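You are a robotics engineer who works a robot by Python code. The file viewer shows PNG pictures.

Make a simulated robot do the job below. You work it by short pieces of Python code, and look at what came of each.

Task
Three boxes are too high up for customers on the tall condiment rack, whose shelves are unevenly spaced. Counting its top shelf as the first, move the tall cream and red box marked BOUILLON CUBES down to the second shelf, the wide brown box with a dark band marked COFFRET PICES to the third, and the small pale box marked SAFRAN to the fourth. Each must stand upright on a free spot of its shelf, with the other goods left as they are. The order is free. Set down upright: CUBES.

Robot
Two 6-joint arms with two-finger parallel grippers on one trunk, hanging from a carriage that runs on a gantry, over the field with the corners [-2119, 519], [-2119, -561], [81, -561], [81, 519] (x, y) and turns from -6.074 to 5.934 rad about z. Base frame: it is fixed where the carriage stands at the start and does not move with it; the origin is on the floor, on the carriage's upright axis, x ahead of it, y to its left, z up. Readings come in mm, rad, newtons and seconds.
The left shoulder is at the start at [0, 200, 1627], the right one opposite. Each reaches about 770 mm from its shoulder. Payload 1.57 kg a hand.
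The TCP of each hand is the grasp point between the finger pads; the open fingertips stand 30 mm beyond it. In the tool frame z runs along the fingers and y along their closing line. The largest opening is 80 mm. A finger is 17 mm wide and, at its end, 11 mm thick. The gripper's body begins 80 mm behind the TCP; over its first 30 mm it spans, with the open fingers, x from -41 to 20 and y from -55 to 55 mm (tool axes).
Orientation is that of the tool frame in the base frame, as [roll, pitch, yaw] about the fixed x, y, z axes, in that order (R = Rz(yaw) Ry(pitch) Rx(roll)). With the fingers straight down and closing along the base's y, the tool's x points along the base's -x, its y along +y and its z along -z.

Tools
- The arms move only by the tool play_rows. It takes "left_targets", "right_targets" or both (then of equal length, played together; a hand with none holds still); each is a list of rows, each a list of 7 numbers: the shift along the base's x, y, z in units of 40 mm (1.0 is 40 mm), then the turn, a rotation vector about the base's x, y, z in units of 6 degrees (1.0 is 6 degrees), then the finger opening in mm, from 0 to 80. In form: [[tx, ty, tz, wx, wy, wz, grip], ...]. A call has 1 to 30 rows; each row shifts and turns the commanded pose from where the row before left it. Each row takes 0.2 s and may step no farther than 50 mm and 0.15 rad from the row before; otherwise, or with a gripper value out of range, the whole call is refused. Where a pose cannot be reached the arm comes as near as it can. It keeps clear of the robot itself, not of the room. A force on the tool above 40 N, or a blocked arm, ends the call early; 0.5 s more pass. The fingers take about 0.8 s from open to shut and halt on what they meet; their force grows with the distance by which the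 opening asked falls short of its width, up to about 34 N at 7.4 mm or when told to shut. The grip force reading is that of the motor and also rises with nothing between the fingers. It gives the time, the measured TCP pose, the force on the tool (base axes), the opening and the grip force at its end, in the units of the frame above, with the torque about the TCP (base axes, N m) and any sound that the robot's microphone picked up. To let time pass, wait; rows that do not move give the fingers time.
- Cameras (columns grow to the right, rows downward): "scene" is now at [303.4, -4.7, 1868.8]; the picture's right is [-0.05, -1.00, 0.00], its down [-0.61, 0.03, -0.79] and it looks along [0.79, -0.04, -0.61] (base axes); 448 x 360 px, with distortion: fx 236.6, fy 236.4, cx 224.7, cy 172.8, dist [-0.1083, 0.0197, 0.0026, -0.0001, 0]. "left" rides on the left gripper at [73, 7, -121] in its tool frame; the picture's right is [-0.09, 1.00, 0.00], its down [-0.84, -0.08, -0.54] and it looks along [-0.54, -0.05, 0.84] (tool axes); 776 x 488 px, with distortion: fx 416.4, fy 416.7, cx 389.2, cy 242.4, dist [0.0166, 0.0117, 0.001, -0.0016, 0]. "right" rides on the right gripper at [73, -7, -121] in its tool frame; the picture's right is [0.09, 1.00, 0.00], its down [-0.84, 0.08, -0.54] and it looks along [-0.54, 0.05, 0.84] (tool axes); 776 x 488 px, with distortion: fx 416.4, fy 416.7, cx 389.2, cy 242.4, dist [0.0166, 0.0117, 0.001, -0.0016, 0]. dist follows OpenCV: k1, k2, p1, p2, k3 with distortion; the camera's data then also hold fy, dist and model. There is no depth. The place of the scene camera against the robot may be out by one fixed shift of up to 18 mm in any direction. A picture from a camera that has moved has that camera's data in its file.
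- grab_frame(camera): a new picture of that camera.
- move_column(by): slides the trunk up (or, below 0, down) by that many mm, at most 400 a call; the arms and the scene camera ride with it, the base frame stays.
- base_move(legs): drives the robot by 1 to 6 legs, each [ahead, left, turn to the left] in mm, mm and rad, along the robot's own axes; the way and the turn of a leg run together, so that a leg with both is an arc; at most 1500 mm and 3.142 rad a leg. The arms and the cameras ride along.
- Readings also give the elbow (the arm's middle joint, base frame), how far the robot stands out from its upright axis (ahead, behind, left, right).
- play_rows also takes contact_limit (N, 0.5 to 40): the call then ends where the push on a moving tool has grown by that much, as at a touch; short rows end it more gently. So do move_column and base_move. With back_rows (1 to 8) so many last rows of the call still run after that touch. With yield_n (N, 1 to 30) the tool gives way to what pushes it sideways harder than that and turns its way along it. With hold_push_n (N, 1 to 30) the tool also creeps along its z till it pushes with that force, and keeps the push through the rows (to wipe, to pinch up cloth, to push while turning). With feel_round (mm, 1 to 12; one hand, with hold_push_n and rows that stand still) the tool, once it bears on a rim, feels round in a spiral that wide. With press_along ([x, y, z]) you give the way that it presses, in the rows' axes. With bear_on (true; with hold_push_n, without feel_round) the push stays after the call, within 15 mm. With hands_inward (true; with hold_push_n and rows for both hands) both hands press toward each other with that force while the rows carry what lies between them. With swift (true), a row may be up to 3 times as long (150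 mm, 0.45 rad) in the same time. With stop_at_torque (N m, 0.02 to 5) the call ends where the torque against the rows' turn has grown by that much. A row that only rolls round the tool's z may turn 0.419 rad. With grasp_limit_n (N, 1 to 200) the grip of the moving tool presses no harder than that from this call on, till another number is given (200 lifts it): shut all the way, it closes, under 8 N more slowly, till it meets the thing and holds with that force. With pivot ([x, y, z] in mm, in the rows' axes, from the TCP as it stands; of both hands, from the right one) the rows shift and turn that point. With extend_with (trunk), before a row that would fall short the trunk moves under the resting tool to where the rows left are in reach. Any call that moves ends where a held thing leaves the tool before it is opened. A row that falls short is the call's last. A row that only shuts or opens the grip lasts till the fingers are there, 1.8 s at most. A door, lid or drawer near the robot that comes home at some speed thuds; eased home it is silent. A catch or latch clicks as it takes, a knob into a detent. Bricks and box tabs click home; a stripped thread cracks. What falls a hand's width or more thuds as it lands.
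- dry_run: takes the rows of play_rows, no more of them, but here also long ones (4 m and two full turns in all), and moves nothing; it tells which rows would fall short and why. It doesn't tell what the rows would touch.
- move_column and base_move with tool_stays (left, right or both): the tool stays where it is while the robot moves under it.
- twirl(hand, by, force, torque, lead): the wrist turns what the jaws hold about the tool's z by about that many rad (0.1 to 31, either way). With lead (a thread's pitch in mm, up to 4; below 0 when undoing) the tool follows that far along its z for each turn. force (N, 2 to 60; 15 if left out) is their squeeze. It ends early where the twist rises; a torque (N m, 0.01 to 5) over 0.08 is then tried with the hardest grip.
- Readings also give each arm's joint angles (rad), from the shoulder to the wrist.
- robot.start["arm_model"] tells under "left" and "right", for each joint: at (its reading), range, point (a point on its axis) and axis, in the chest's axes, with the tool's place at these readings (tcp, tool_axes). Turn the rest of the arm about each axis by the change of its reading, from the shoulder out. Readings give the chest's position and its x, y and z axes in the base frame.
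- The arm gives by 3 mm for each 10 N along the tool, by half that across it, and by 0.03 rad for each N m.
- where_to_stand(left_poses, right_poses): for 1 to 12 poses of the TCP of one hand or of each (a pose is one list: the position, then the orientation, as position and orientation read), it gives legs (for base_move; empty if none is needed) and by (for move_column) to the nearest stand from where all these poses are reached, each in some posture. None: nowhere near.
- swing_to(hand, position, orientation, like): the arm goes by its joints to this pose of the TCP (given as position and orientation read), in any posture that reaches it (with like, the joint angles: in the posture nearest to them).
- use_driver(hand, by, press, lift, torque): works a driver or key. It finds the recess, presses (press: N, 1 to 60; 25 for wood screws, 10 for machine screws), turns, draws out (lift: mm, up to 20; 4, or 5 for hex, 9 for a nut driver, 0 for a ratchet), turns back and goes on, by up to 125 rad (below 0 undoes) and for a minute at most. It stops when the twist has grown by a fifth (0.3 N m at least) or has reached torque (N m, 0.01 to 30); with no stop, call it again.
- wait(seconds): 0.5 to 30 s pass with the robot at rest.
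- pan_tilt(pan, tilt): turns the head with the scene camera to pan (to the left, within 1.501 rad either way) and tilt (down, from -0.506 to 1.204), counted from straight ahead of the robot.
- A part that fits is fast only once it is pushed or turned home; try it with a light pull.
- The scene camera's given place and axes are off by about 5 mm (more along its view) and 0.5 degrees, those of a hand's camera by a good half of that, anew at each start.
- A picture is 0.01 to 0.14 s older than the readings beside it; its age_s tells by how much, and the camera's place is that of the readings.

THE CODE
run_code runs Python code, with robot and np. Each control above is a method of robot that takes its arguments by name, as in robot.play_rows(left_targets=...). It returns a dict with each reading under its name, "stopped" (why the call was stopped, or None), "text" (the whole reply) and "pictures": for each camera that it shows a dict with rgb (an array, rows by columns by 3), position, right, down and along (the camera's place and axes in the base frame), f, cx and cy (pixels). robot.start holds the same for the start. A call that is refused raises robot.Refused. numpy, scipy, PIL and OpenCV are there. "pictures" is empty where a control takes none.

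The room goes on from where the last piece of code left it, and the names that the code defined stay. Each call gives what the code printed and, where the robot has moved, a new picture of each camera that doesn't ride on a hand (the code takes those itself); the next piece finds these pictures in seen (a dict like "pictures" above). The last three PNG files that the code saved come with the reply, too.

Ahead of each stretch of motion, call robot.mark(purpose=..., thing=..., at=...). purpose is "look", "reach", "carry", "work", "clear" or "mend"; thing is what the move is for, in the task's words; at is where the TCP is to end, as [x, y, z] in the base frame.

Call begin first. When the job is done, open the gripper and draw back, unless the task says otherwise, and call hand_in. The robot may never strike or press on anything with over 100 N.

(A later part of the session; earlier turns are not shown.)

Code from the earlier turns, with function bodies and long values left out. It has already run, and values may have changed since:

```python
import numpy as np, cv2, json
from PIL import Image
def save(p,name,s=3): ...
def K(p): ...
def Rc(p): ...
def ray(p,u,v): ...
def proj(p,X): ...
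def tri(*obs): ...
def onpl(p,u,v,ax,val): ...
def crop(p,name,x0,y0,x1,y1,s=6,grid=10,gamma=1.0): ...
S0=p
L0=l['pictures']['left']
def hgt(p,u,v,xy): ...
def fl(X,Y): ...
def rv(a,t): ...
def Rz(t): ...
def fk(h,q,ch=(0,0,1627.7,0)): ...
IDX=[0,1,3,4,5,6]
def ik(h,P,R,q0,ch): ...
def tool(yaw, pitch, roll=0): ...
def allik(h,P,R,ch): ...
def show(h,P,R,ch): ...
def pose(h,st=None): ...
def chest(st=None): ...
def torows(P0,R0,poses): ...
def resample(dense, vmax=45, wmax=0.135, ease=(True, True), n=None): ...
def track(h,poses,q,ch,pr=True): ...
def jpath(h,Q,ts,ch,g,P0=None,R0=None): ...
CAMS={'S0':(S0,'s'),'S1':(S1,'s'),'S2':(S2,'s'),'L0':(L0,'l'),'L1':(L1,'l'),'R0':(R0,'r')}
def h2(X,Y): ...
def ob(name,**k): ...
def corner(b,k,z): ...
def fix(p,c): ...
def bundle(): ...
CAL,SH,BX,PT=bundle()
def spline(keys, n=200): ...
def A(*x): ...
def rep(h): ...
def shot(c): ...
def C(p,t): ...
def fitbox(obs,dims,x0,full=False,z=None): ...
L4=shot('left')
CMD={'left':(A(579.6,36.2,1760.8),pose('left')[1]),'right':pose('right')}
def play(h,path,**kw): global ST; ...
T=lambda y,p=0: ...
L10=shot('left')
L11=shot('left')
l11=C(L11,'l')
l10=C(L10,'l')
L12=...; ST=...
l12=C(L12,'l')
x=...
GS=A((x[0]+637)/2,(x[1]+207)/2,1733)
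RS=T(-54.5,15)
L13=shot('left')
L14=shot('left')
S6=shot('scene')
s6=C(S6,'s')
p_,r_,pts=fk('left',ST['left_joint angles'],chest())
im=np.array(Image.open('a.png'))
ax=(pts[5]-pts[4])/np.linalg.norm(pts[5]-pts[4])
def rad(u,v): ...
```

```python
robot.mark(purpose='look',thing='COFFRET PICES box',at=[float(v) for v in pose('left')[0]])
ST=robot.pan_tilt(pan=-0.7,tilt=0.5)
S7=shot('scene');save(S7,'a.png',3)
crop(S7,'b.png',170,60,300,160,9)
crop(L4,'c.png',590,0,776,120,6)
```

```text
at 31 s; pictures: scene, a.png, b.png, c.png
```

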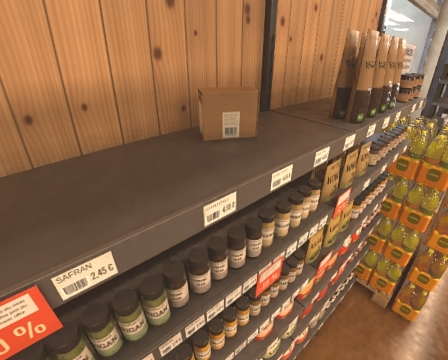

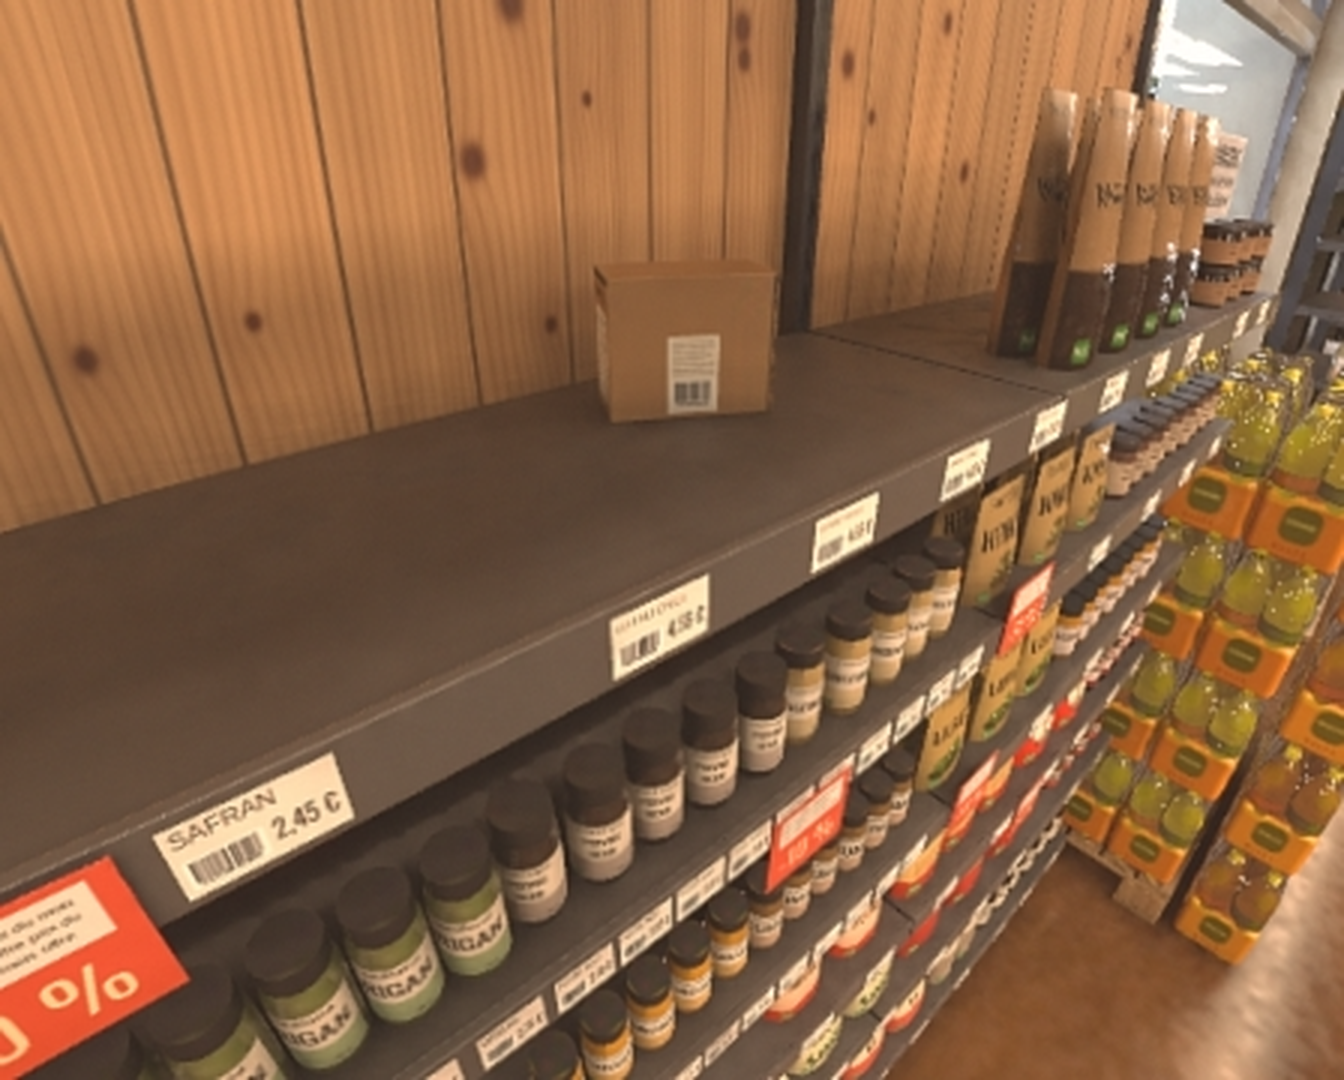

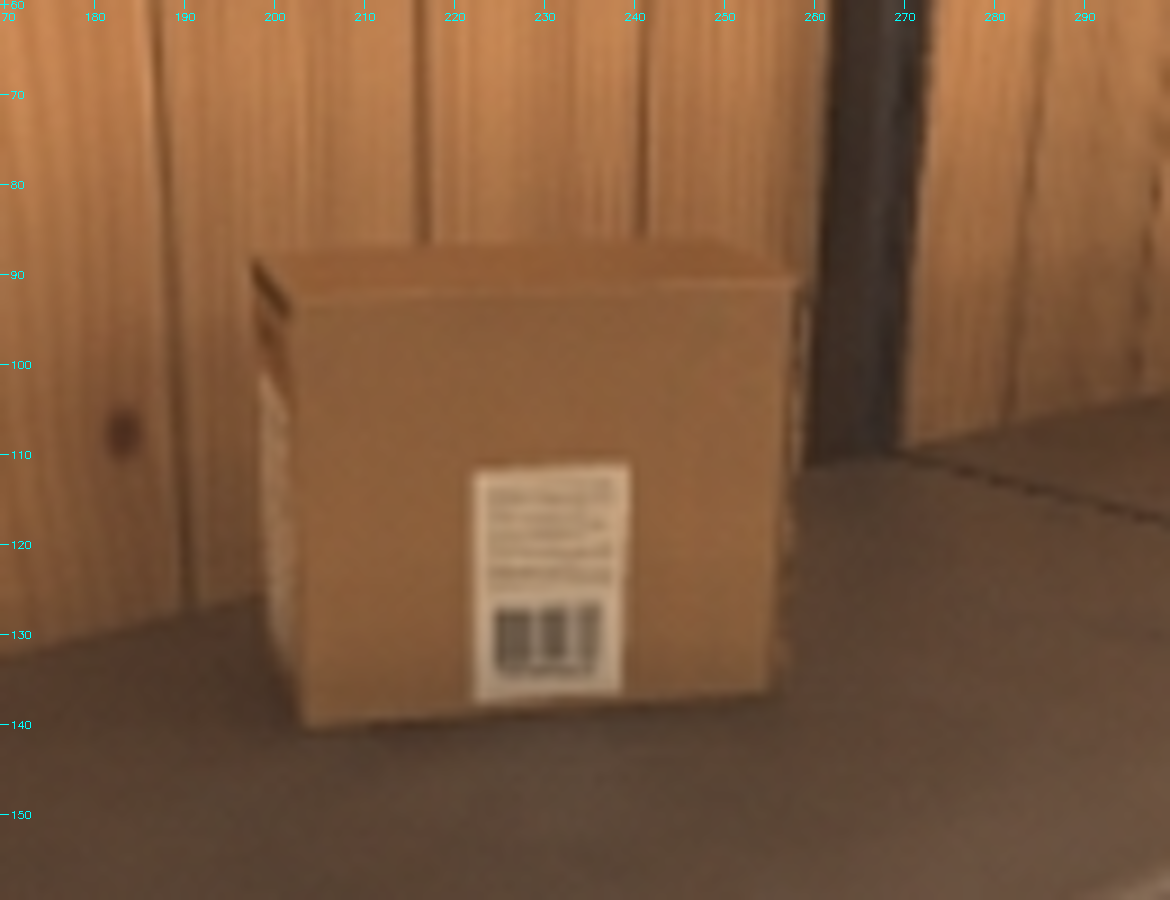

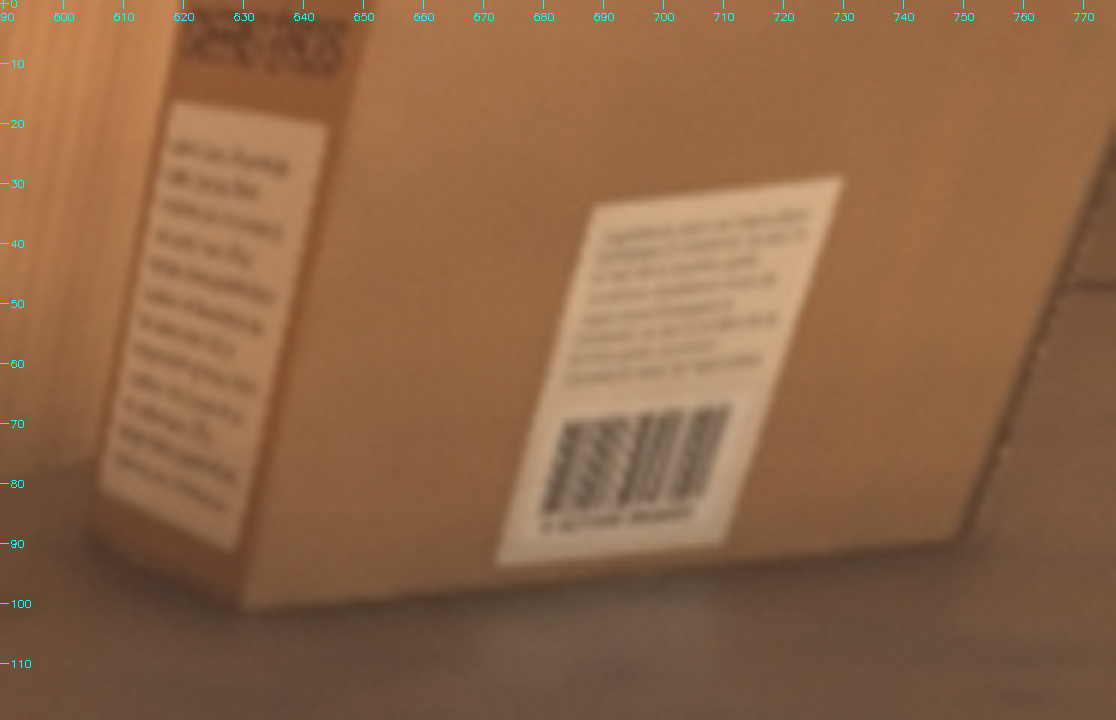

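```python
CAMS['S7']=(S7,'s');CAMS['L4']=(L4,'l')
c9=lambda X,Y:(170+X/9-.5,60+Y/9-.5); c6=lambda X,Y:(590+X/6-.5,Y/6-.5); c3=lambda X,Y:(X/3-.33,Y/3-.33)
ob(('C',1,1,0),S7=c9(303,728),L4=c6(243,610));ob(('C',-1,1,0),S7=c9(770,690),L4=c6(962,538));ob(('C',1,-1,0),L4=c6(86,535))
ob(('C',1,1,1),S7=c9(292,299));ob(('C',1,-1,1),S7=c9(251,255));ob(('C',-1,1,1),S7=c9(797,278));ob(('C',-1,-1,1),S7=c9(712,238))
ob('c_a',S7=c9(473,469),L4=c6(593,205));ob('c_b',S7=c9(631,463),L4=c6(845,176));ob('c_c',S7=c9(622,693),L4=c6(723,545));ob('c_d',S7=c9(474,704),L4=c6(496,567))
ob('f_e',S7=c3(610,618));ob('f_f',S7=c3(709,573));ob('f_g',S7=c3(708,631));ob('f_h',S7=c3(614,681))
CAL,SH,BX,PT=bundle()
s7=C(S7,'s')
for n,uv in dict(bag1=(1037,365),bag2=(1075,370),bag3=(992,353),seam=(1065,396),seamb=(810,332)).items(): print(n,onpl(s7,*c3(*uv),2,SH[0]))
b=onpl(s7,*c3(1075,370),2,SH[0]);print(hgt(s7,*c3(1120,90),b))
for uv in [(778,822),(852,767),(838,835),(765,893)]: print('red2',onpl(s7,*c3(*uv),0,577))
```

```text
cost 39.47265853643502 cal {'s': array([-0.74, -1.1 ,  6.59,  0.05,  0.55,  0.21, -9.94,  0.37, -3.5 ]), 'l': array([-0.8 , -0.04,  1.92,  0.23, -0.09, -0.05]), 'r': array([ 2.35, -0.69, -0.94,  0.05,  0.2 , -0.11])}
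shelf [1688.7   578.04    1.09] [1.8  1.92 3.39]
B [614.62  73.74 -25.55  65.71  49.51 134.46] [2.3  0.94 0.54 1.52 0.7  1.29]
S [636.5  205.85 -54.13  73.03  49.44  82.96] [2.64 1.16 0.54 0.87 1.03 0.89]
C [ 775.28 -438.32   62.44  125.93   66.84  106.83] [3.22 4.96 0.9  1.67 2.91 1.35]
 res ('B', -1, -1, 0) L1 [-2.07 -0.37]
 res ('B', -1, -1, 1) L1 [2.15 1.72]
 res red4 S0 [2.27 0.3 ]
bag1 [ 638.  -795.6 1688.7]
bag2 [ 605.5 -812.1 1688.7]
bag3 [ 689.5 -799.5 1688.7]
seam [ 576.7 -717.1 1688.7]
seamb [ 865.6 -711.  1688.7]
[ 618.6 -807.4 1941.7]
red2 [ 577.  -366.1 1424. ]
red2 [ 577.  -459.3 1416.3]
red2 [ 577.  -458.  1328.1]
red2 [ 577.  -360.6 1338. ]
at 31 s; pictures: none, as the robot has not moved
```

```python
Z1=1688.7;XF=578
def boxd(X,lo,hi): return np.linalg.norm(np.maximum(np.maximum(np.array(lo)-X,X-np.array(hi)),0))
OBST={'top':([XF,-2000,1645],[900,2000,Z1]),'below':([XF,-2000,0],[900,2000,1645]),'bags':([595,-1300,Z1],[730,-785,1950])}
def clear(h,q,ch,obst=None):
    p,R,pts=fk(h,q,ch);ax=(pts[5]-pts[4])/np.linalg.norm(pts[5]-pts[4])
    parts={'elbow':[(pts[3],55)],'fore':[(pts[5]-t*ax,36+t*.02) for t in np.arange(0,221,10)],'wrist':[(p-t*R[:,2],42) for t in (225,190,155,120)],
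      'body':[(p+R@A(x,y,z),0) for x in(-41,20) for y in(-55,55) for z in(-80,-120)],'tips':[(p+R@A(x,y,30),0) for x in(-9,9) for y in(-51,51)],'cam':[(p+R@A(80,0,-132),30)]}
    return {k:int(min(boxd(X,*b)-r for X,r in v for b in (obst or OBST).values())) for k,v in parts.items()}
yc=62.4;dC=A(np.cos(np.radians(yc)),np.sin(np.radians(yc)),0);CC=A(775.3,-438.3,0)
for pit in (20,30,40):
  for hd in (25,30,35,40):
    G=CC-18*dC+[0,0,1762];R=T(yc,pit);ch2=(79,-552,1628,np.radians(hd))
    q,e=ik('right',G,R,[.6,1.8,0,.6,-2,1.4,-.6],ch2)
    q2,e2=ik('right',G-100*R[:,2],R,q,ch2)
    print(pit,hd,q[IDX],'e %.0f'%e,clear('right',q,ch2),'| pre j4 %.2f j6 %.2f e %.0f'%(q2[3],q2[5],e2),min(clear('right',q2,ch2).values()))
```

```text
20 25 [ 0.25  1.85  0.25 -2.25  1.2  -0.8 ] e 9 {'elbow': 92, 'fore': 44, 'wrist': 67, 'body': 57, 'tips': 52, 'cam': 159} | pre j4 0.79 j6 1.58 e 0 18
20 30 [ 0.36  1.79  0.43 -2.26  1.32 -0.72] e 0 {'elbow': 65, 'fore': 25, 'wrist': 72, 'body': 62, 'tips': 54, 'cam': 163} | pre j4 0.95 j6 1.65 e 0 12
20 35 [ 0.46  1.65  0.75 -2.28  1.45 -0.57] e 0 {'elbow': 34, 'fore': -7, 'wrist': 72, 'body': 62, 'tips': 54, 'cam': 163} | pre j4 1.08 j6 1.70 e 0 -3
20 40 [ 0.56  1.59  0.93 -2.27  1.53 -0.49] e 0 {'elbow': 16, 'fore': -26, 'wrist': 72, 'body': 62, 'tips': 54, 'cam': 163} | pre j4 1.18 j6 1.75 e 0 -17
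30 25 [ 0.22  1.89  0.25 -2.41  1.28 -0.72] e 25 {'elbow': 103, 'fore': 62, 'wrist': 77, 'body': 62, 'tips': 42, 'cam': 166} | pre j4 0.25 j6 1.51 e 11 39
30 30 [ 0.32  1.91  0.25 -2.39  1.34 -0.71] e 15 {'elbow': 93, 'fore': 59, 'wrist': 82, 'body': 68, 'tips': 45, 'cam': 171} | pre j4 0.25 j6 1.56 e 2 39
30 35 [ 0.43  1.92  0.25 -2.38  1.4  -0.71] e 5 {'elbow': 83, 'fore': 56, 'wrist': 88, 'body': 74, 'tips': 48, 'cam': 176} | pre j4 0.62 j6 1.72 e 0 39
30 40 [ 0.53  1.8   0.56 -2.38  1.56 -0.6 ] e 0 {'elbow': 42, 'fore': 19, 'wrist': 91, 'body': 77, 'tips': 50, 'cam': 178} | pre j4 0.81 j6 1.81 e 0 25
40 25 [ 0.19  1.93  0.25 -2.54  1.36 -0.66] e 43 {'elbow': 113, 'fore': 77, 'wrist': 83, 'body': 65, 'tips': 32, 'cam': 168} | pre j4 0.25 j6 1.55 e 38 63
40 30 [ 0.29  1.94  0.25 -2.54  1.42 -0.66] e 33 {'elbow': 103, 'fore': 73, 'wrist': 89, 'body': 71, 'tips': 35, 'cam': 173} | pre j4 0.25 j6 1.60 e 29 64
40 35 [ 0.39  1.96  0.25 -2.52  1.47 -0.66] e 23 {'elbow': 95, 'fore': 69, 'wrist': 94, 'body': 78, 'tips': 38, 'cam': 178} | pre j4 0.25 j6 1.65 e 21 65
40 40 [ 0.49  1.98  0.25 -2.51  1.53 -0.66] e 14 {'elbow': 87, 'fore': 65, 'wrist': 100, 'body': 83, 'tips': 41, 'cam': 182} | pre j4 0.25 j6 1.70 e 13 67
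at 31 s; pictures: none, as the robot has not moved
```

```python
for off,gz in ((18,1762),(24,1768)):
 for hd in (30,33,36,39):
  ch2=(79,-552,1628,np.radians(hd))
  for pit in np.arange(36,10,-.5):
    G=CC-off*dC+[0,0,gz];R=T(yc,pit)
    q,e=ik('right',G,R,[.6,1.8,0,.6,-2,1.4,-.6],ch2)
    if e<.1 and q[3]>.5: break
  q2,e2=ik('right',G-100*R[:,2],R,q,ch2)
  print(off,gz,hd,pit,q[IDX],clear('right',q,ch2),'| pre j4 %.2f j6 %.2f e %.0f'%(q2[3],q2[5],e2),clear('right',q2,ch2))
```

```text
18 1762 30 19.0 [ 0.36  1.75  0.5  -2.25  1.33 -0.69] {'elbow': 58, 'fore': 17, 'wrist': 70, 'body': 60, 'tips': 55, 'cam': 161} | pre j4 0.99 j6 1.64 e 0 {'elbow': 43, 'fore': 8, 'wrist': 16, 'body': 93, 'tips': 87, 'cam': 129}
18 1762 33 22.5 [ 0.41  1.76  0.53 -2.3   1.4  -0.65] {'elbow': 52, 'fore': 17, 'wrist': 77, 'body': 66, 'tips': 53, 'cam': 167} | pre j4 0.94 j6 1.70 e 0 {'elbow': 38, 'fore': 12, 'wrist': 22, 'body': 104, 'tips': 91, 'cam': 137}
18 1762 36 26.5 [ 0.46  1.8   0.5  -2.34  1.47 -0.64] {'elbow': 51, 'fore': 23, 'wrist': 84, 'body': 72, 'tips': 51, 'cam': 173} | pre j4 0.86 j6 1.75 e 0 {'elbow': 40, 'fore': 20, 'wrist': 30, 'body': 114, 'tips': 96, 'cam': 148}
18 1762 39 29.5 [ 0.51  1.82  0.52 -2.37  1.53 -0.61] {'elbow': 47, 'fore': 23, 'wrist': 90, 'body': 77, 'tips': 50, 'cam': 177} | pre j4 0.80 j6 1.80 e 0 {'elbow': 44, 'fore': 26, 'wrist': 38, 'body': 117, 'tips': 99, 'cam': 156}
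24 1768 30 19.0 [ 0.37  1.75  0.53 -2.25  1.35 -0.68] {'elbow': 58, 'fore': 18, 'wrist': 76, 'body': 66, 'tips': 61, 'cam': 167} | pre j4 0.98 j6 1.65 e 0 {'elbow': 44, 'fore': 12, 'wrist': 11, 'body': 99, 'tips': 93, 'cam': 124}
24 1768 33 23.0 [ 0.42  1.78  0.52 -2.3   1.42 -0.65] {'elbow': 55, 'fore': 23, 'wrist': 84, 'body': 72, 'tips': 59, 'cam': 174} | pre j4 0.92 j6 1.71 e 0 {'elbow': 42, 'fore': 18, 'wrist': 18, 'body': 106, 'tips': 98, 'cam': 133}
24 1768 36 26.5 [ 0.47  1.81  0.52 -2.34  1.49 -0.63] {'elbow': 52, 'fore': 25, 'wrist': 90, 'body': 78, 'tips': 57, 'cam': 179} | pre j4 0.85 j6 1.76 e 0 {'elbow': 44, 'fore': 24, 'wrist': 25, 'body': 109, 'tips': 102, 'cam': 143}
24 1768 39 29.5 [ 0.52  1.82  0.53 -2.37  1.55 -0.6 ] {'elbow': 48, 'fore': 25, 'wrist': 96, 'body': 83, 'tips': 56, 'cam': 183} | pre j4 0.79 j6 1.80 e 0 {'elbow': 48, 'fore': 31, 'wrist': 32, 'body': 112, 'tips': 105, 'cam': 151}
at 31 s; pictures: none, as the robot has not moved
```

```python
s0=C(S0,'s');l0=C(L0,'l');r0=C(CAMS['R0'][0],'r');l10=C(L10,'l');s7=C(S7,'s')
print('s4 top edge',onpl(l0,110,327,0,XF),onpl(l0,10,335,0,XF),onpl(r0,400,393,0,XF),onpl(r0,260,387,0,XF),{k:v.round() for k,v in PT.items() if k.startswith('f_4')})
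print('s4 gap',onpl(s0,243,327,2,896),onpl(s0,249,323,2,896),onpl(s0,339,313,2,896),onpl(s0,350,318,2,896))
print('s3 gap',onpl(s0,178,299.5,2,1152),onpl(s0,185,294,2,1152),onpl(s0,268,292,2,1152),onpl(s0,275,297,2,1152))
Pl,Rl=CMD['left'];pit=15.0
Rl=T(-54.5,15)
HOLD=A(495,75,1250)
keys=[(Pl,Rl,0),(Pl+[-5,4,20],Rl,0),(A(560,245,1760),T(-52,15),0),(A(503,255,1735),T(-48,15),0),(A(495,220,1600),T(-43,15),0),(A(495,130,1380),T(-36,15),0),(HOLD,T(-33,15),0)]
path=resample(spline(keys),45,.12)
Qs=track('left',path,ST['left_joint angles'],chest())
print([(round(max((P+Rz(np.arctan2(R[1,2],R[0,2]))@A(37,s*25,0))[0] for s in(-1,1))),round(P[2]-44)) for P,R,g in path])
print(robot.dry_run(left_targets=torows(*CMD['left'],path))['text'])
chA=(79,-250,1348,0);PS=A(638,-255,940)
track('left',resample(spline([(HOLD+[0,-251,-280],T(-33,15),0),(PS+[0,0,22],T(-33,15),0),(PS,T(-33,15),0)]),45),Qs[-1],chA);
```

```text
s4 top edge [ 578.  -168.7  898.6] [ 578.  -291.2  898.9] [ 578.  -188.1  895. ] [ 578.  -303.2  897.1] {'f_4a': array([ 578., -125.,  892.]), 'f_4b': array([ 578., -176.,  856.]), 'f_4c': array([ 578., -271.,  892.]), 'f_4d': array([578., 115., 892.])}
s4 gap [609.2 -92.  896. ] [ 621.9 -116.   896. ] [ 627.5 -473.7  896. ] [ 604.4 -510.1  896. ]
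s3 gap [ 612.1  114.8 1152. ] [ 628.1   95.1 1152. ] [ 620.6 -155.  1152. ] [ 603.8 -173.1 1152. ]
[ 632.  211. 1752.] tip [ 649.  187. 1744.] q [ 0.41  1.49  1.05 -1.89  1.67 -0.6 ] el [ 358.  323. 1637.] wr [ 506.  388. 1810.] 
[ 594.  232. 1759.] tip [ 611.  209. 1751.] q [ 0.49  1.43  1.26 -1.82  1.74 -0.45] el [ 348.  344. 1620.] wr [ 465.  406. 1817.] 
[ 552.  247. 1759.] tip [ 570.  224. 1752.] q [ 0.57  1.37  1.48 -1.74  1.79 -0.29] el [ 335.  364. 1601.] wr [ 417.  417. 1818.] 
[ 511.  254. 1744.] tip [ 530.  232. 1737.] q [ 0.64  1.28  1.74 -1.68  1.82 -0.13] el [ 319.  381. 1574.] wr [ 369.  418. 1803.] 
[ 499.  250. 1704.] tip [ 519.  229. 1696.] q [ 0.65  1.13  1.93 -1.7   1.82 -0.08] el [ 308.  376. 1530.] wr [ 349.  407. 1762.] 
[ 496.  239. 1661.] tip [ 517.  218. 1653.] q [ 0.63  0.98  2.07 -1.75  1.82 -0.09] el [ 298.  360. 1488.] wr [ 342.  392. 1719.] 
[ 495.  226. 1619.] tip [ 516.  206. 1611.] q [ 0.59  0.83  2.17 -1.82  1.8  -0.14] el [ 283.  339. 1449.] wr [ 338.  376. 1677.] 
[ 495.  212. 1576.] tip [ 516.  193. 1568.] q [ 0.55  0.67  2.25 -1.9   1.77 -0.22] el [ 262.  314. 1413.] wr [ 334.  358. 1634.] 
[ 495.  196. 1535.] tip [ 517.  178. 1527.] q [ 0.5   0.52  2.29 -1.99  1.71 -0.31] el [ 236.  286. 1381.] wr [ 330.  338. 1593.] 
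[ 495.  179. 1493.] tip [ 517.  161. 1486.] q [ 0.44  0.36  2.31 -2.08  1.62 -0.42] el [ 204.  260. 1357.] wr [ 327.  317. 1552.] 
[ 495.  162. 1453.] tip [ 518.  144. 1445.] q [ 0.37  0.22  2.3  -2.16  1.49 -0.53] el [ 170.  236. 1340.] wr [ 324.  296. 1511.] 
[ 495.  144. 1412.] tip [ 518.  126. 1404.] q [ 0.29  0.09  2.25 -2.21  1.34 -0.63] el [ 138.  219. 1330.] wr [ 321.  274. 1470.] 
[ 495.  126. 1371.] tip [ 519.  109. 1363.] q [ 0.22 -0.    2.17 -2.25  1.17 -0.73] el [ 110.  208. 1325.] wr [ 319.  253. 1429.] 
[ 495.  109. 1330.] tip [ 519.   92. 1322.] q [ 0.13 -0.07  2.06 -2.25  0.99 -0.83] el [  90.  202. 1324.] wr [ 316.  233. 1388.] 
[ 495.   92. 1289.] tip [ 519.   75. 1281.] q [ 0.05 -0.11  1.92 -2.22  0.81 -0.93] el [  79.  201. 1324.] wr [ 314.  213. 1347.] 
[ 495.   80. 1262.] tip [ 519.   64. 1255.] q [-0.01 -0.12  1.82 -2.17  0.69 -1.01] el [  76.  201. 1324.] wr [ 313.  199. 1321.] 
[ 495.   75. 1250.] tip [ 519.   59. 1242.] q [-0.03 -0.12  1.77 -2.14  0.64 -1.05] el [  76.  201. 1324.] wr [ 313.  193. 1308.] 
[(674, 1708), (636, 1715), (595, 1715), (555, 1700), (543, 1660), (540, 1617), (539, 1575), (539, 1532), (539, 1491), (539, 1449), (540, 1409), (540, 1368), (540, 1327), (540, 1286), (540, 1245), (540, 1218), (540, 1206)]
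every row is in reach
[ 512. -185.  970.] tip [ 536. -201.  962.] q [-0.07 -0.06  1.71 -2.17  0.61 -1.02] el [  93.  -51. 1044.] wr [ 329.  -67. 1028.] 
[ 549. -206.  970.] tip [ 573. -222.  962.] q [-0.13  0.07  1.56 -2.21  0.55 -0.98] el [ 132.  -57. 1048.] wr [ 367.  -87. 1028.] 
[ 586. -226.  969.] tip [ 610. -242.  961.] q [-0.18  0.21  1.38 -2.19  0.48 -1.  ] el [ 172.  -67. 1058.] wr [ 404. -108. 1027.] 
[ 623. -247.  967.] tip [ 647. -263.  959.] q [-0.21  0.36  1.13 -2.07  0.4  -1.13] el [ 214.  -80. 1076.] wr [ 441. -128. 1025.] 
[ 638. -255.  953.] tip [ 662. -271.  945.] q [-0.23  0.45  0.92 -1.79  0.35 -1.43] el [ 238.  -87. 1090.] wr [ 456. -137. 1011.] 
[ 638. -255.  940.] tip [ 662. -271.  932.] q [-0.23  0.48  0.81 -1.57  0.34 -1.66] el [ 244.  -88. 1095.] wr [ 456. -137.  998.]
at 31 s; pictures: scene
```

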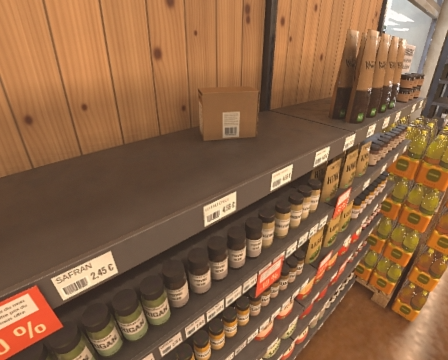

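```python
PS=A(638,-255,941)
HOLD=A(495,80,1290)
Pl,Rl=CMD['left']
keys=[(Pl,Rl,0),(Pl+[-5,4,20],Rl,0),(A(560,245,1762),T(-52,15),0),(A(502,253,1738),T(-48,15),0),(A(495,218,1600),T(-43,15),0),(A(495,135,1400),T(-36,15),0),(HOLD,T(-33,15),0)]
path=resample(spline(keys),45,.12)
robot.mark(purpose='carry',thing='SAFRAN box to the fourth shelf',at=[float(v) for v in PS])
play('left',path)
L15=shot('left');save(L15,'a.png',1)
```

```text
t 35.0 stopped None left [ 495.    78.7 1288.6] yaw -33.0 pitch 14.8 roll -0.2 F [0.2, -0.2, -0.5] T [0.02, 0.02, -0.01] open 49.3 grip 16.8 q [-0.007, -0.113, 0.0, 1.925, -2.271, 0.754, -0.88] []
at 35 s; pictures: scene, a.png
```

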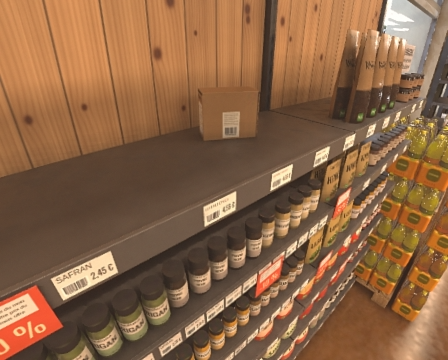

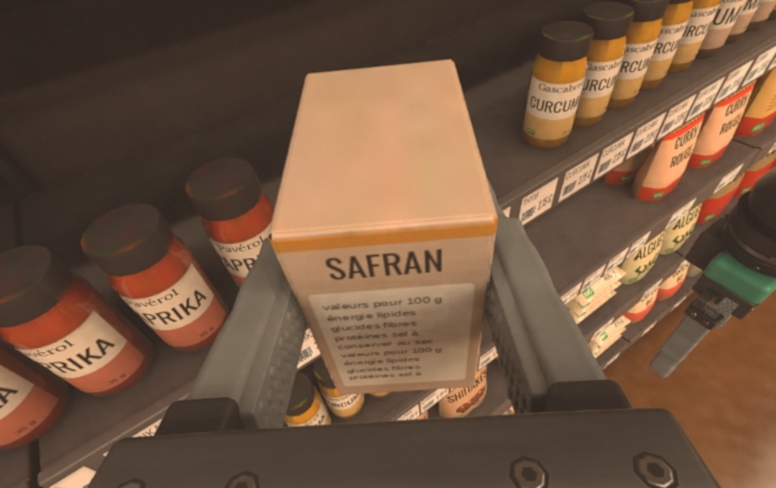

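```python
def sync():
    CMD['left']=pose('left');CMD['right']=pose('right');print(ST['stopped'],ST['robot x, y, heading'],chest(),CMD['left'][0],CMD['right'][0])
ST=robot.base_move(legs=[[0,-250,0]]);sync()
S8=shot('scene');save(S8,'a.png',3)
if not ST['stopped']:
    ST=robot.move_column(by=-320);sync()
    L16=shot('left');save(L16,'b.png',2);S9=shot('scene')
```

```text
None [74.2, -247.9, 0.009] (76.9, -245.6, 1627.5, np.float64(0.001299999267667409)) [ 495.2 -168.  1288.3] [ 438.5 -467.3  999.9]
None [74.2, -248.0, 0.009] (78.3, -244.1, 1308.0, np.float64(0.0011999994240004975)) [ 494.8 -166.9  970.2] [ 438.4 -465.6  679.7]
at 41 s; pictures: scene, a.png, b.png
```

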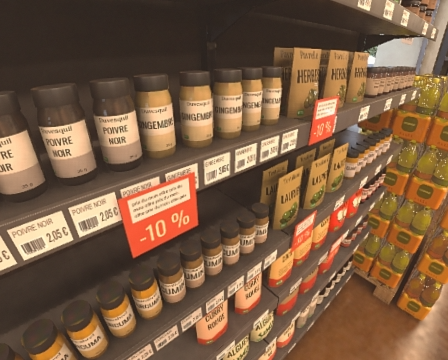

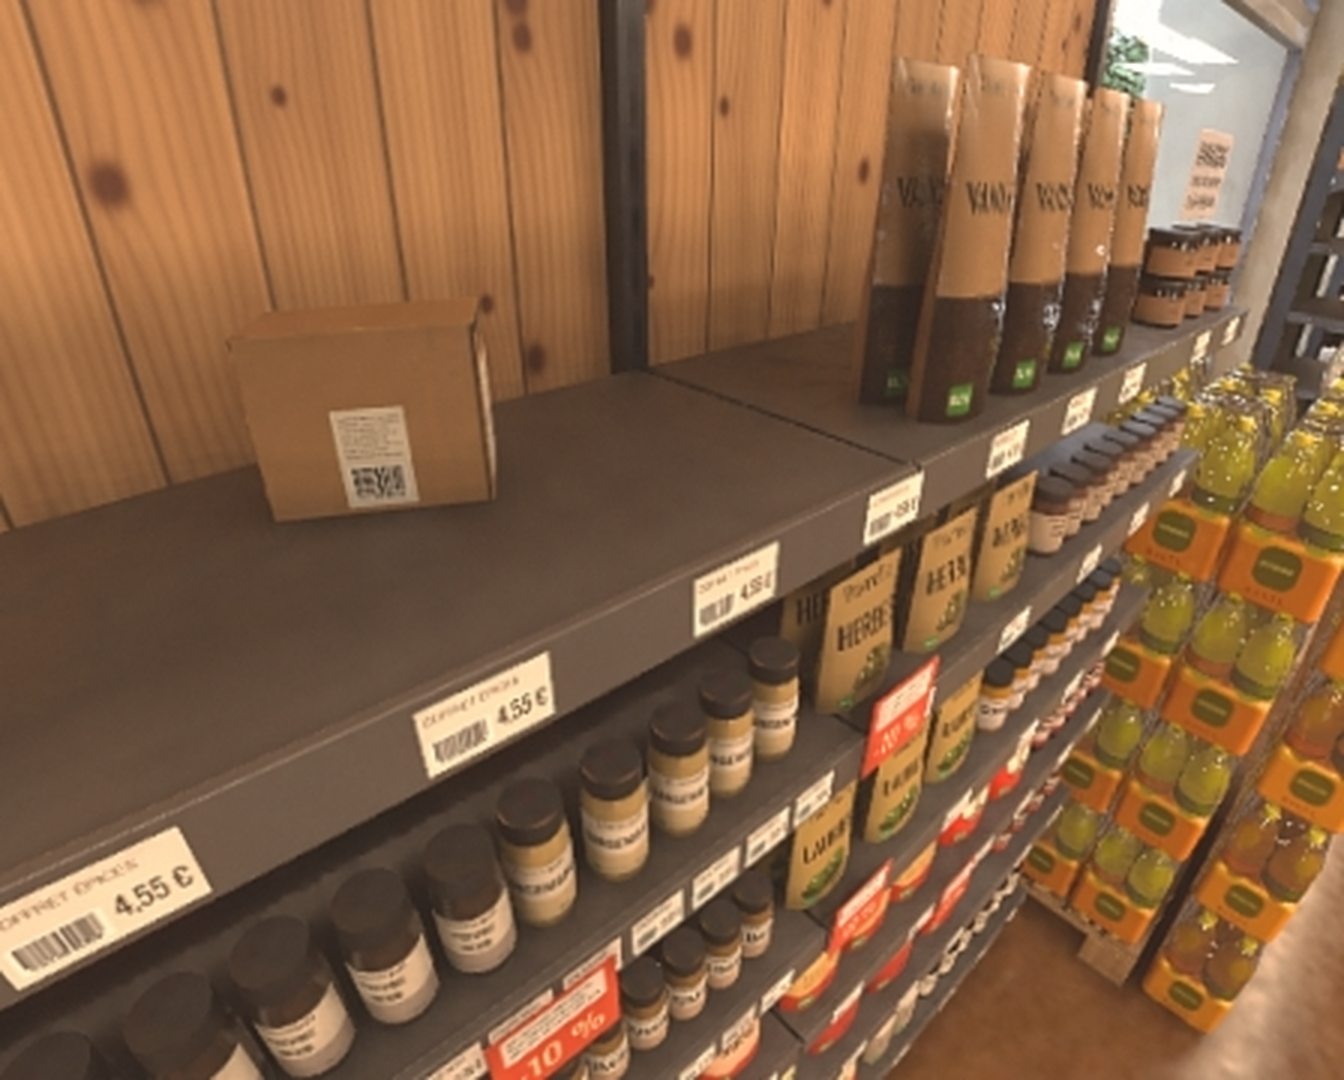

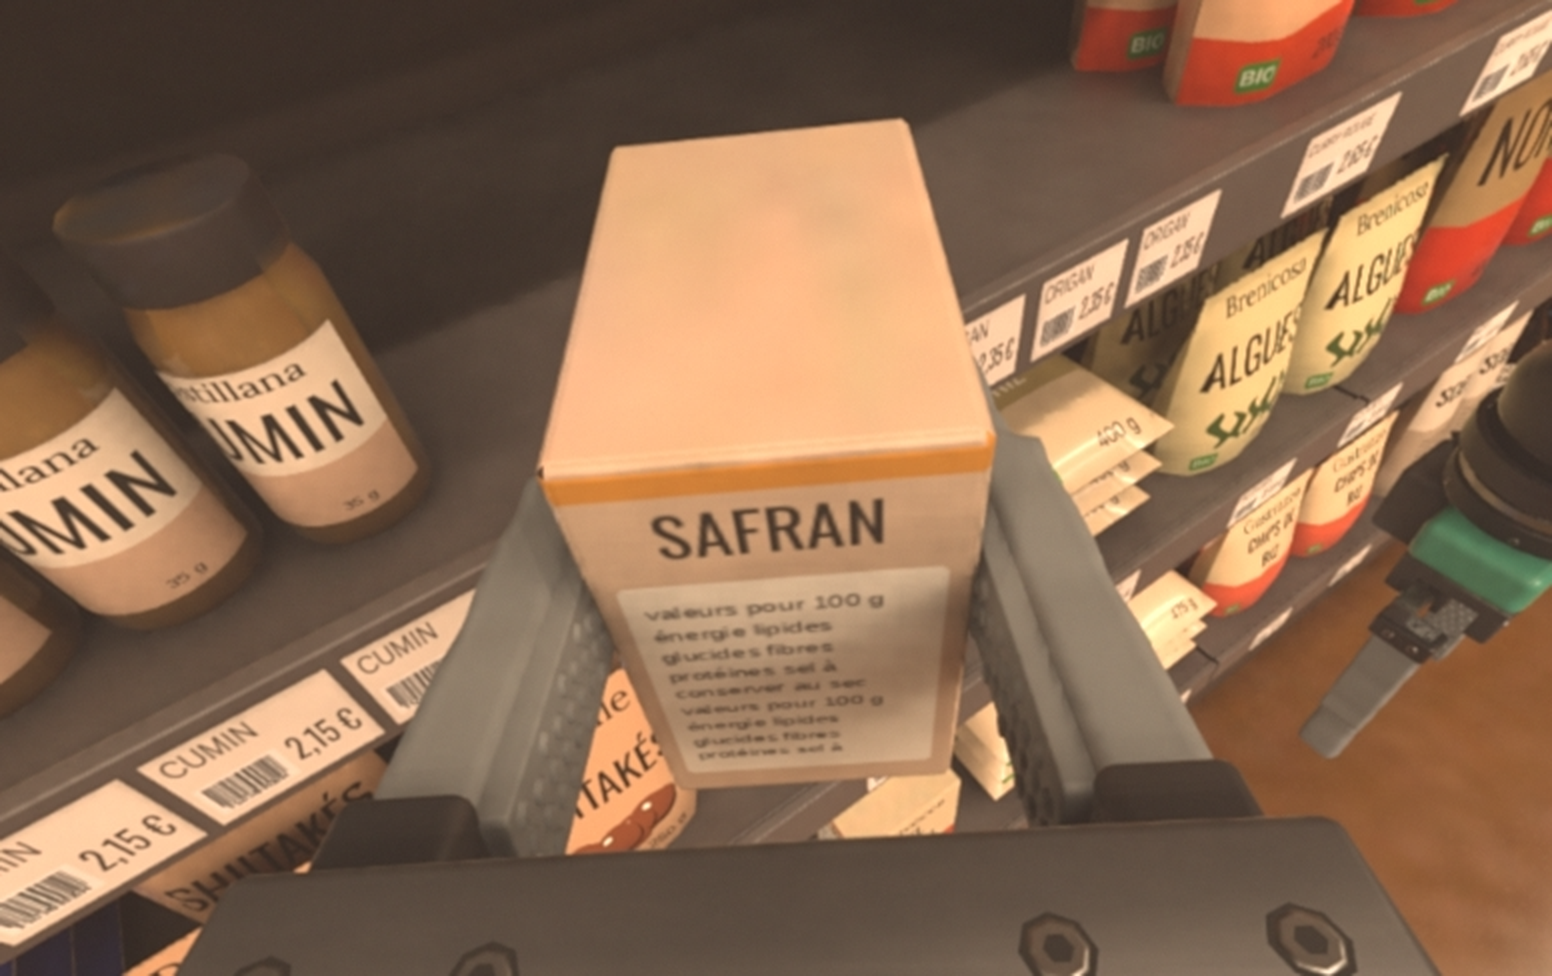

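```python
l16=C(L16,'l')
e=[onpl(l16,*h2(*uv),0,XF) for uv in [(200,706),(450,580),(1100,236),(1400,76)]];print(e)
print('jar',onpl(l16,*h2(432,470),2,897),'bag',onpl(l16,*h2(1168,100),2,897))
Rl=T(-33,15)
keys=[(*CMD['left'],0),(A(570,-212,970),Rl,0),(PS+[-8,5,22],Rl,0),(PS+[0,0,11],Rl,0)]
path=resample(spline(keys),40)
track('left',path,ST['left_joint angles'],chest())
if abs(np.mean([v[2] for v in e])-897)<7:
    play('left',path)
    Pl,Rl=CMD['left']
    play('left',[(Pl-[0,0,d],Rl,0) for d in (4,7,10,13,16,19,22)],contact_limit=4)
    L17=shot('left');save(L17,'a.png',1)
```

```text
[array([578. , -43.2, 896.6]), array([ 578. , -105.6,  895. ]), array([ 578. , -356.2,  895.3]), array([ 578. , -537.1,  895.6])]
jar [ 620.5 -115.   897. ] bag [ 630.1 -455.8  897. ]
[ 510. -176.  970.] tip [ 535. -192.  962.] q [-0.06 -0.07  1.88 -2.33  0.72 -0.82] el [  92.  -45. 1004.] wr [ 327.  -58. 1028.] 
[ 544. -196.  970.] tip [ 568. -212.  962.] q [-0.12  0.05  1.75 -2.38  0.67 -0.77] el [ 127.  -50. 1007.] wr [ 362.  -78. 1028.] 
[ 578. -217.  970.] tip [ 602. -233.  962.] q [-0.17  0.17  1.59 -2.41  0.61 -0.75] el [ 162.  -59. 1015.] wr [ 396.  -98. 1028.] 
[ 611. -238.  967.] tip [ 635. -254.  959.] q [-0.21  0.3   1.4  -2.39  0.53 -0.77] el [ 197.  -70. 1028.] wr [ 429. -120. 1025.] 
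[ 632. -251.  962.] tip [ 656. -267.  954.] q [-0.23  0.39  1.24 -2.33  0.46 -0.85] el [ 220.  -78. 1040.] wr [ 450. -133. 1020.] 
[ 638. -255.  952.] tip [ 662. -271.  944.] q [-0.24  0.42  1.15 -2.24  0.42 -0.94] el [ 228.  -81. 1045.] wr [ 456. -137. 1010.] 
t 42.6 stopped None left [ 638.1 -255.2  950.5] yaw -32.8 pitch 15.2 roll -0.2 F [0.1, 0.2, -0.6] T [-0.01, -0.01, -0.01] open 49.3 grip 15.9 q [-0.239, 0.424, 0.0, 1.14, -2.246, 0.421, -0.944] []
t 44.3 stopped stopped in row 6 (left hand): the force on the tool changed by as much as was asked; the commanded pose now lies on the row's line, as far along as the tool got left [ 639.2 -254.8  937.8] yaw -32.7 pitch 15.2 roll -0.2 F [0.8, -0.7, 1.2] T [0.0, 0.04, -0.01] open 49.3 grip 15.9 q [-0.237, 0.431, 0.0, 1.073, -2.133, 0.387, -1.068] []
at 44 s; pictures: scene, a.png
```

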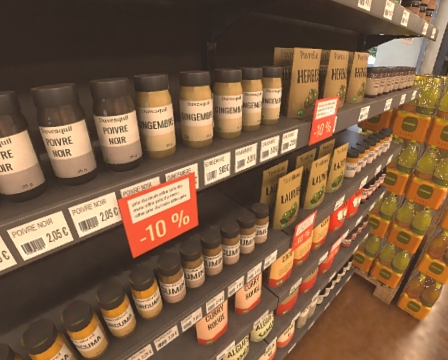

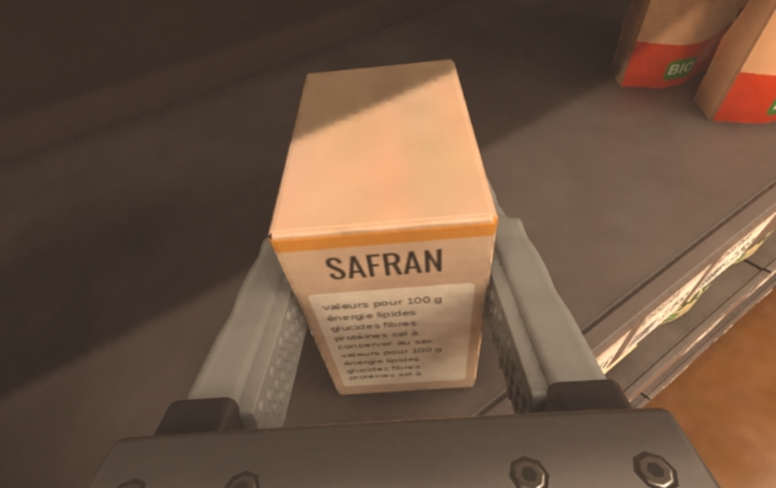

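```python
Pl,Rl=CMD['left']
PARK=A(440,-100,985)
keys=[(Pl,Rl,80),(Pl-90*Rl[:,2],Rl,80),(A(500,-160,975),Rl,80),(PARK,Rl,80)]
path=resample(spline(keys),45)
track('left',path,ST['left_joint angles'],chest())
robot.mark(purpose='clear',thing='SAFRAN box',at=[float(v) for v in PARK])
play('left',[(Pl,Rl,80)])
play('left',path)
L18=shot('left');save(L18,'a.png',2)
crop(S8,'b.png',65,85,185,185,9)
```

```text
[ 624. -246.  943.] tip [ 649. -261.  935.] q [-0.23  0.36  1.21 -2.25  0.43 -0.94] el [ 213.  -76. 1036.] wr [ 442. -128. 1002.] 
[ 592. -225.  954.] tip [ 616. -241.  946.] q [-0.19  0.22  1.46 -2.36  0.54 -0.81] el [ 176.  -63. 1020.] wr [ 409. -108. 1013.] 
[ 559. -203.  963.] tip [ 583. -219.  955.] q [-0.14  0.1   1.66 -2.38  0.63 -0.78] el [ 141.  -53. 1010.] wr [ 376.  -86. 1022.] 
[ 526. -180.  970.] tip [ 551. -196.  962.] q [-0.07 -0.01  1.83 -2.35  0.71 -0.8 ] el [ 108.  -47. 1005.] wr [ 344.  -63. 1029.] 
[ 495. -156.  976.] tip [ 519. -171.  968.] q [ 0.03 -0.11  1.96 -2.28  0.8  -0.86] el [  77.  -45. 1003.] wr [ 312.  -38. 1035.] 
[ 466. -128.  981.] tip [ 490. -144.  973.] q [ 0.16 -0.2   2.06 -2.19  0.92 -0.95] el [  52.  -49. 1004.] wr [ 283.  -11. 1040.] 
[ 448. -109.  984.] tip [ 472. -125.  976.] q [ 0.27 -0.24  2.11 -2.12  1.01 -1.01] el [  40.  -56. 1006.] wr [ 265.    8. 1043.] 
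[ 440. -100.  985.] tip [ 464. -116.  977.] q [ 0.33 -0.26  2.13 -2.08  1.06 -1.04] el [  36.  -59. 1006.] wr [ 257.   17. 1044.] 
t 45.1 stopped None left [ 636.9 -253.9  938.7] yaw -32.8 pitch 15.2 roll -0.2 F [-0.8, -0.3, -0.7] T [-0.03, 0.02, 0.0] open 80.0 grip 0.0 q [-0.237, 0.426, 0.0, 1.082, -2.14, 0.387, -1.059] []
t 47.3 stopped None left [437.4 -97.7 986.4] yaw -32.8 pitch 15.2 roll -0.2 F [-0.3, 0.1, -0.6] T [-0.02, -0.06, 0.01] open 80.0 grip 0.1 q [0.349, -0.257, 0.0, 2.135, -2.077, 1.075, -1.047] []
at 47 s; pictures: scene, a.png, b.png
```

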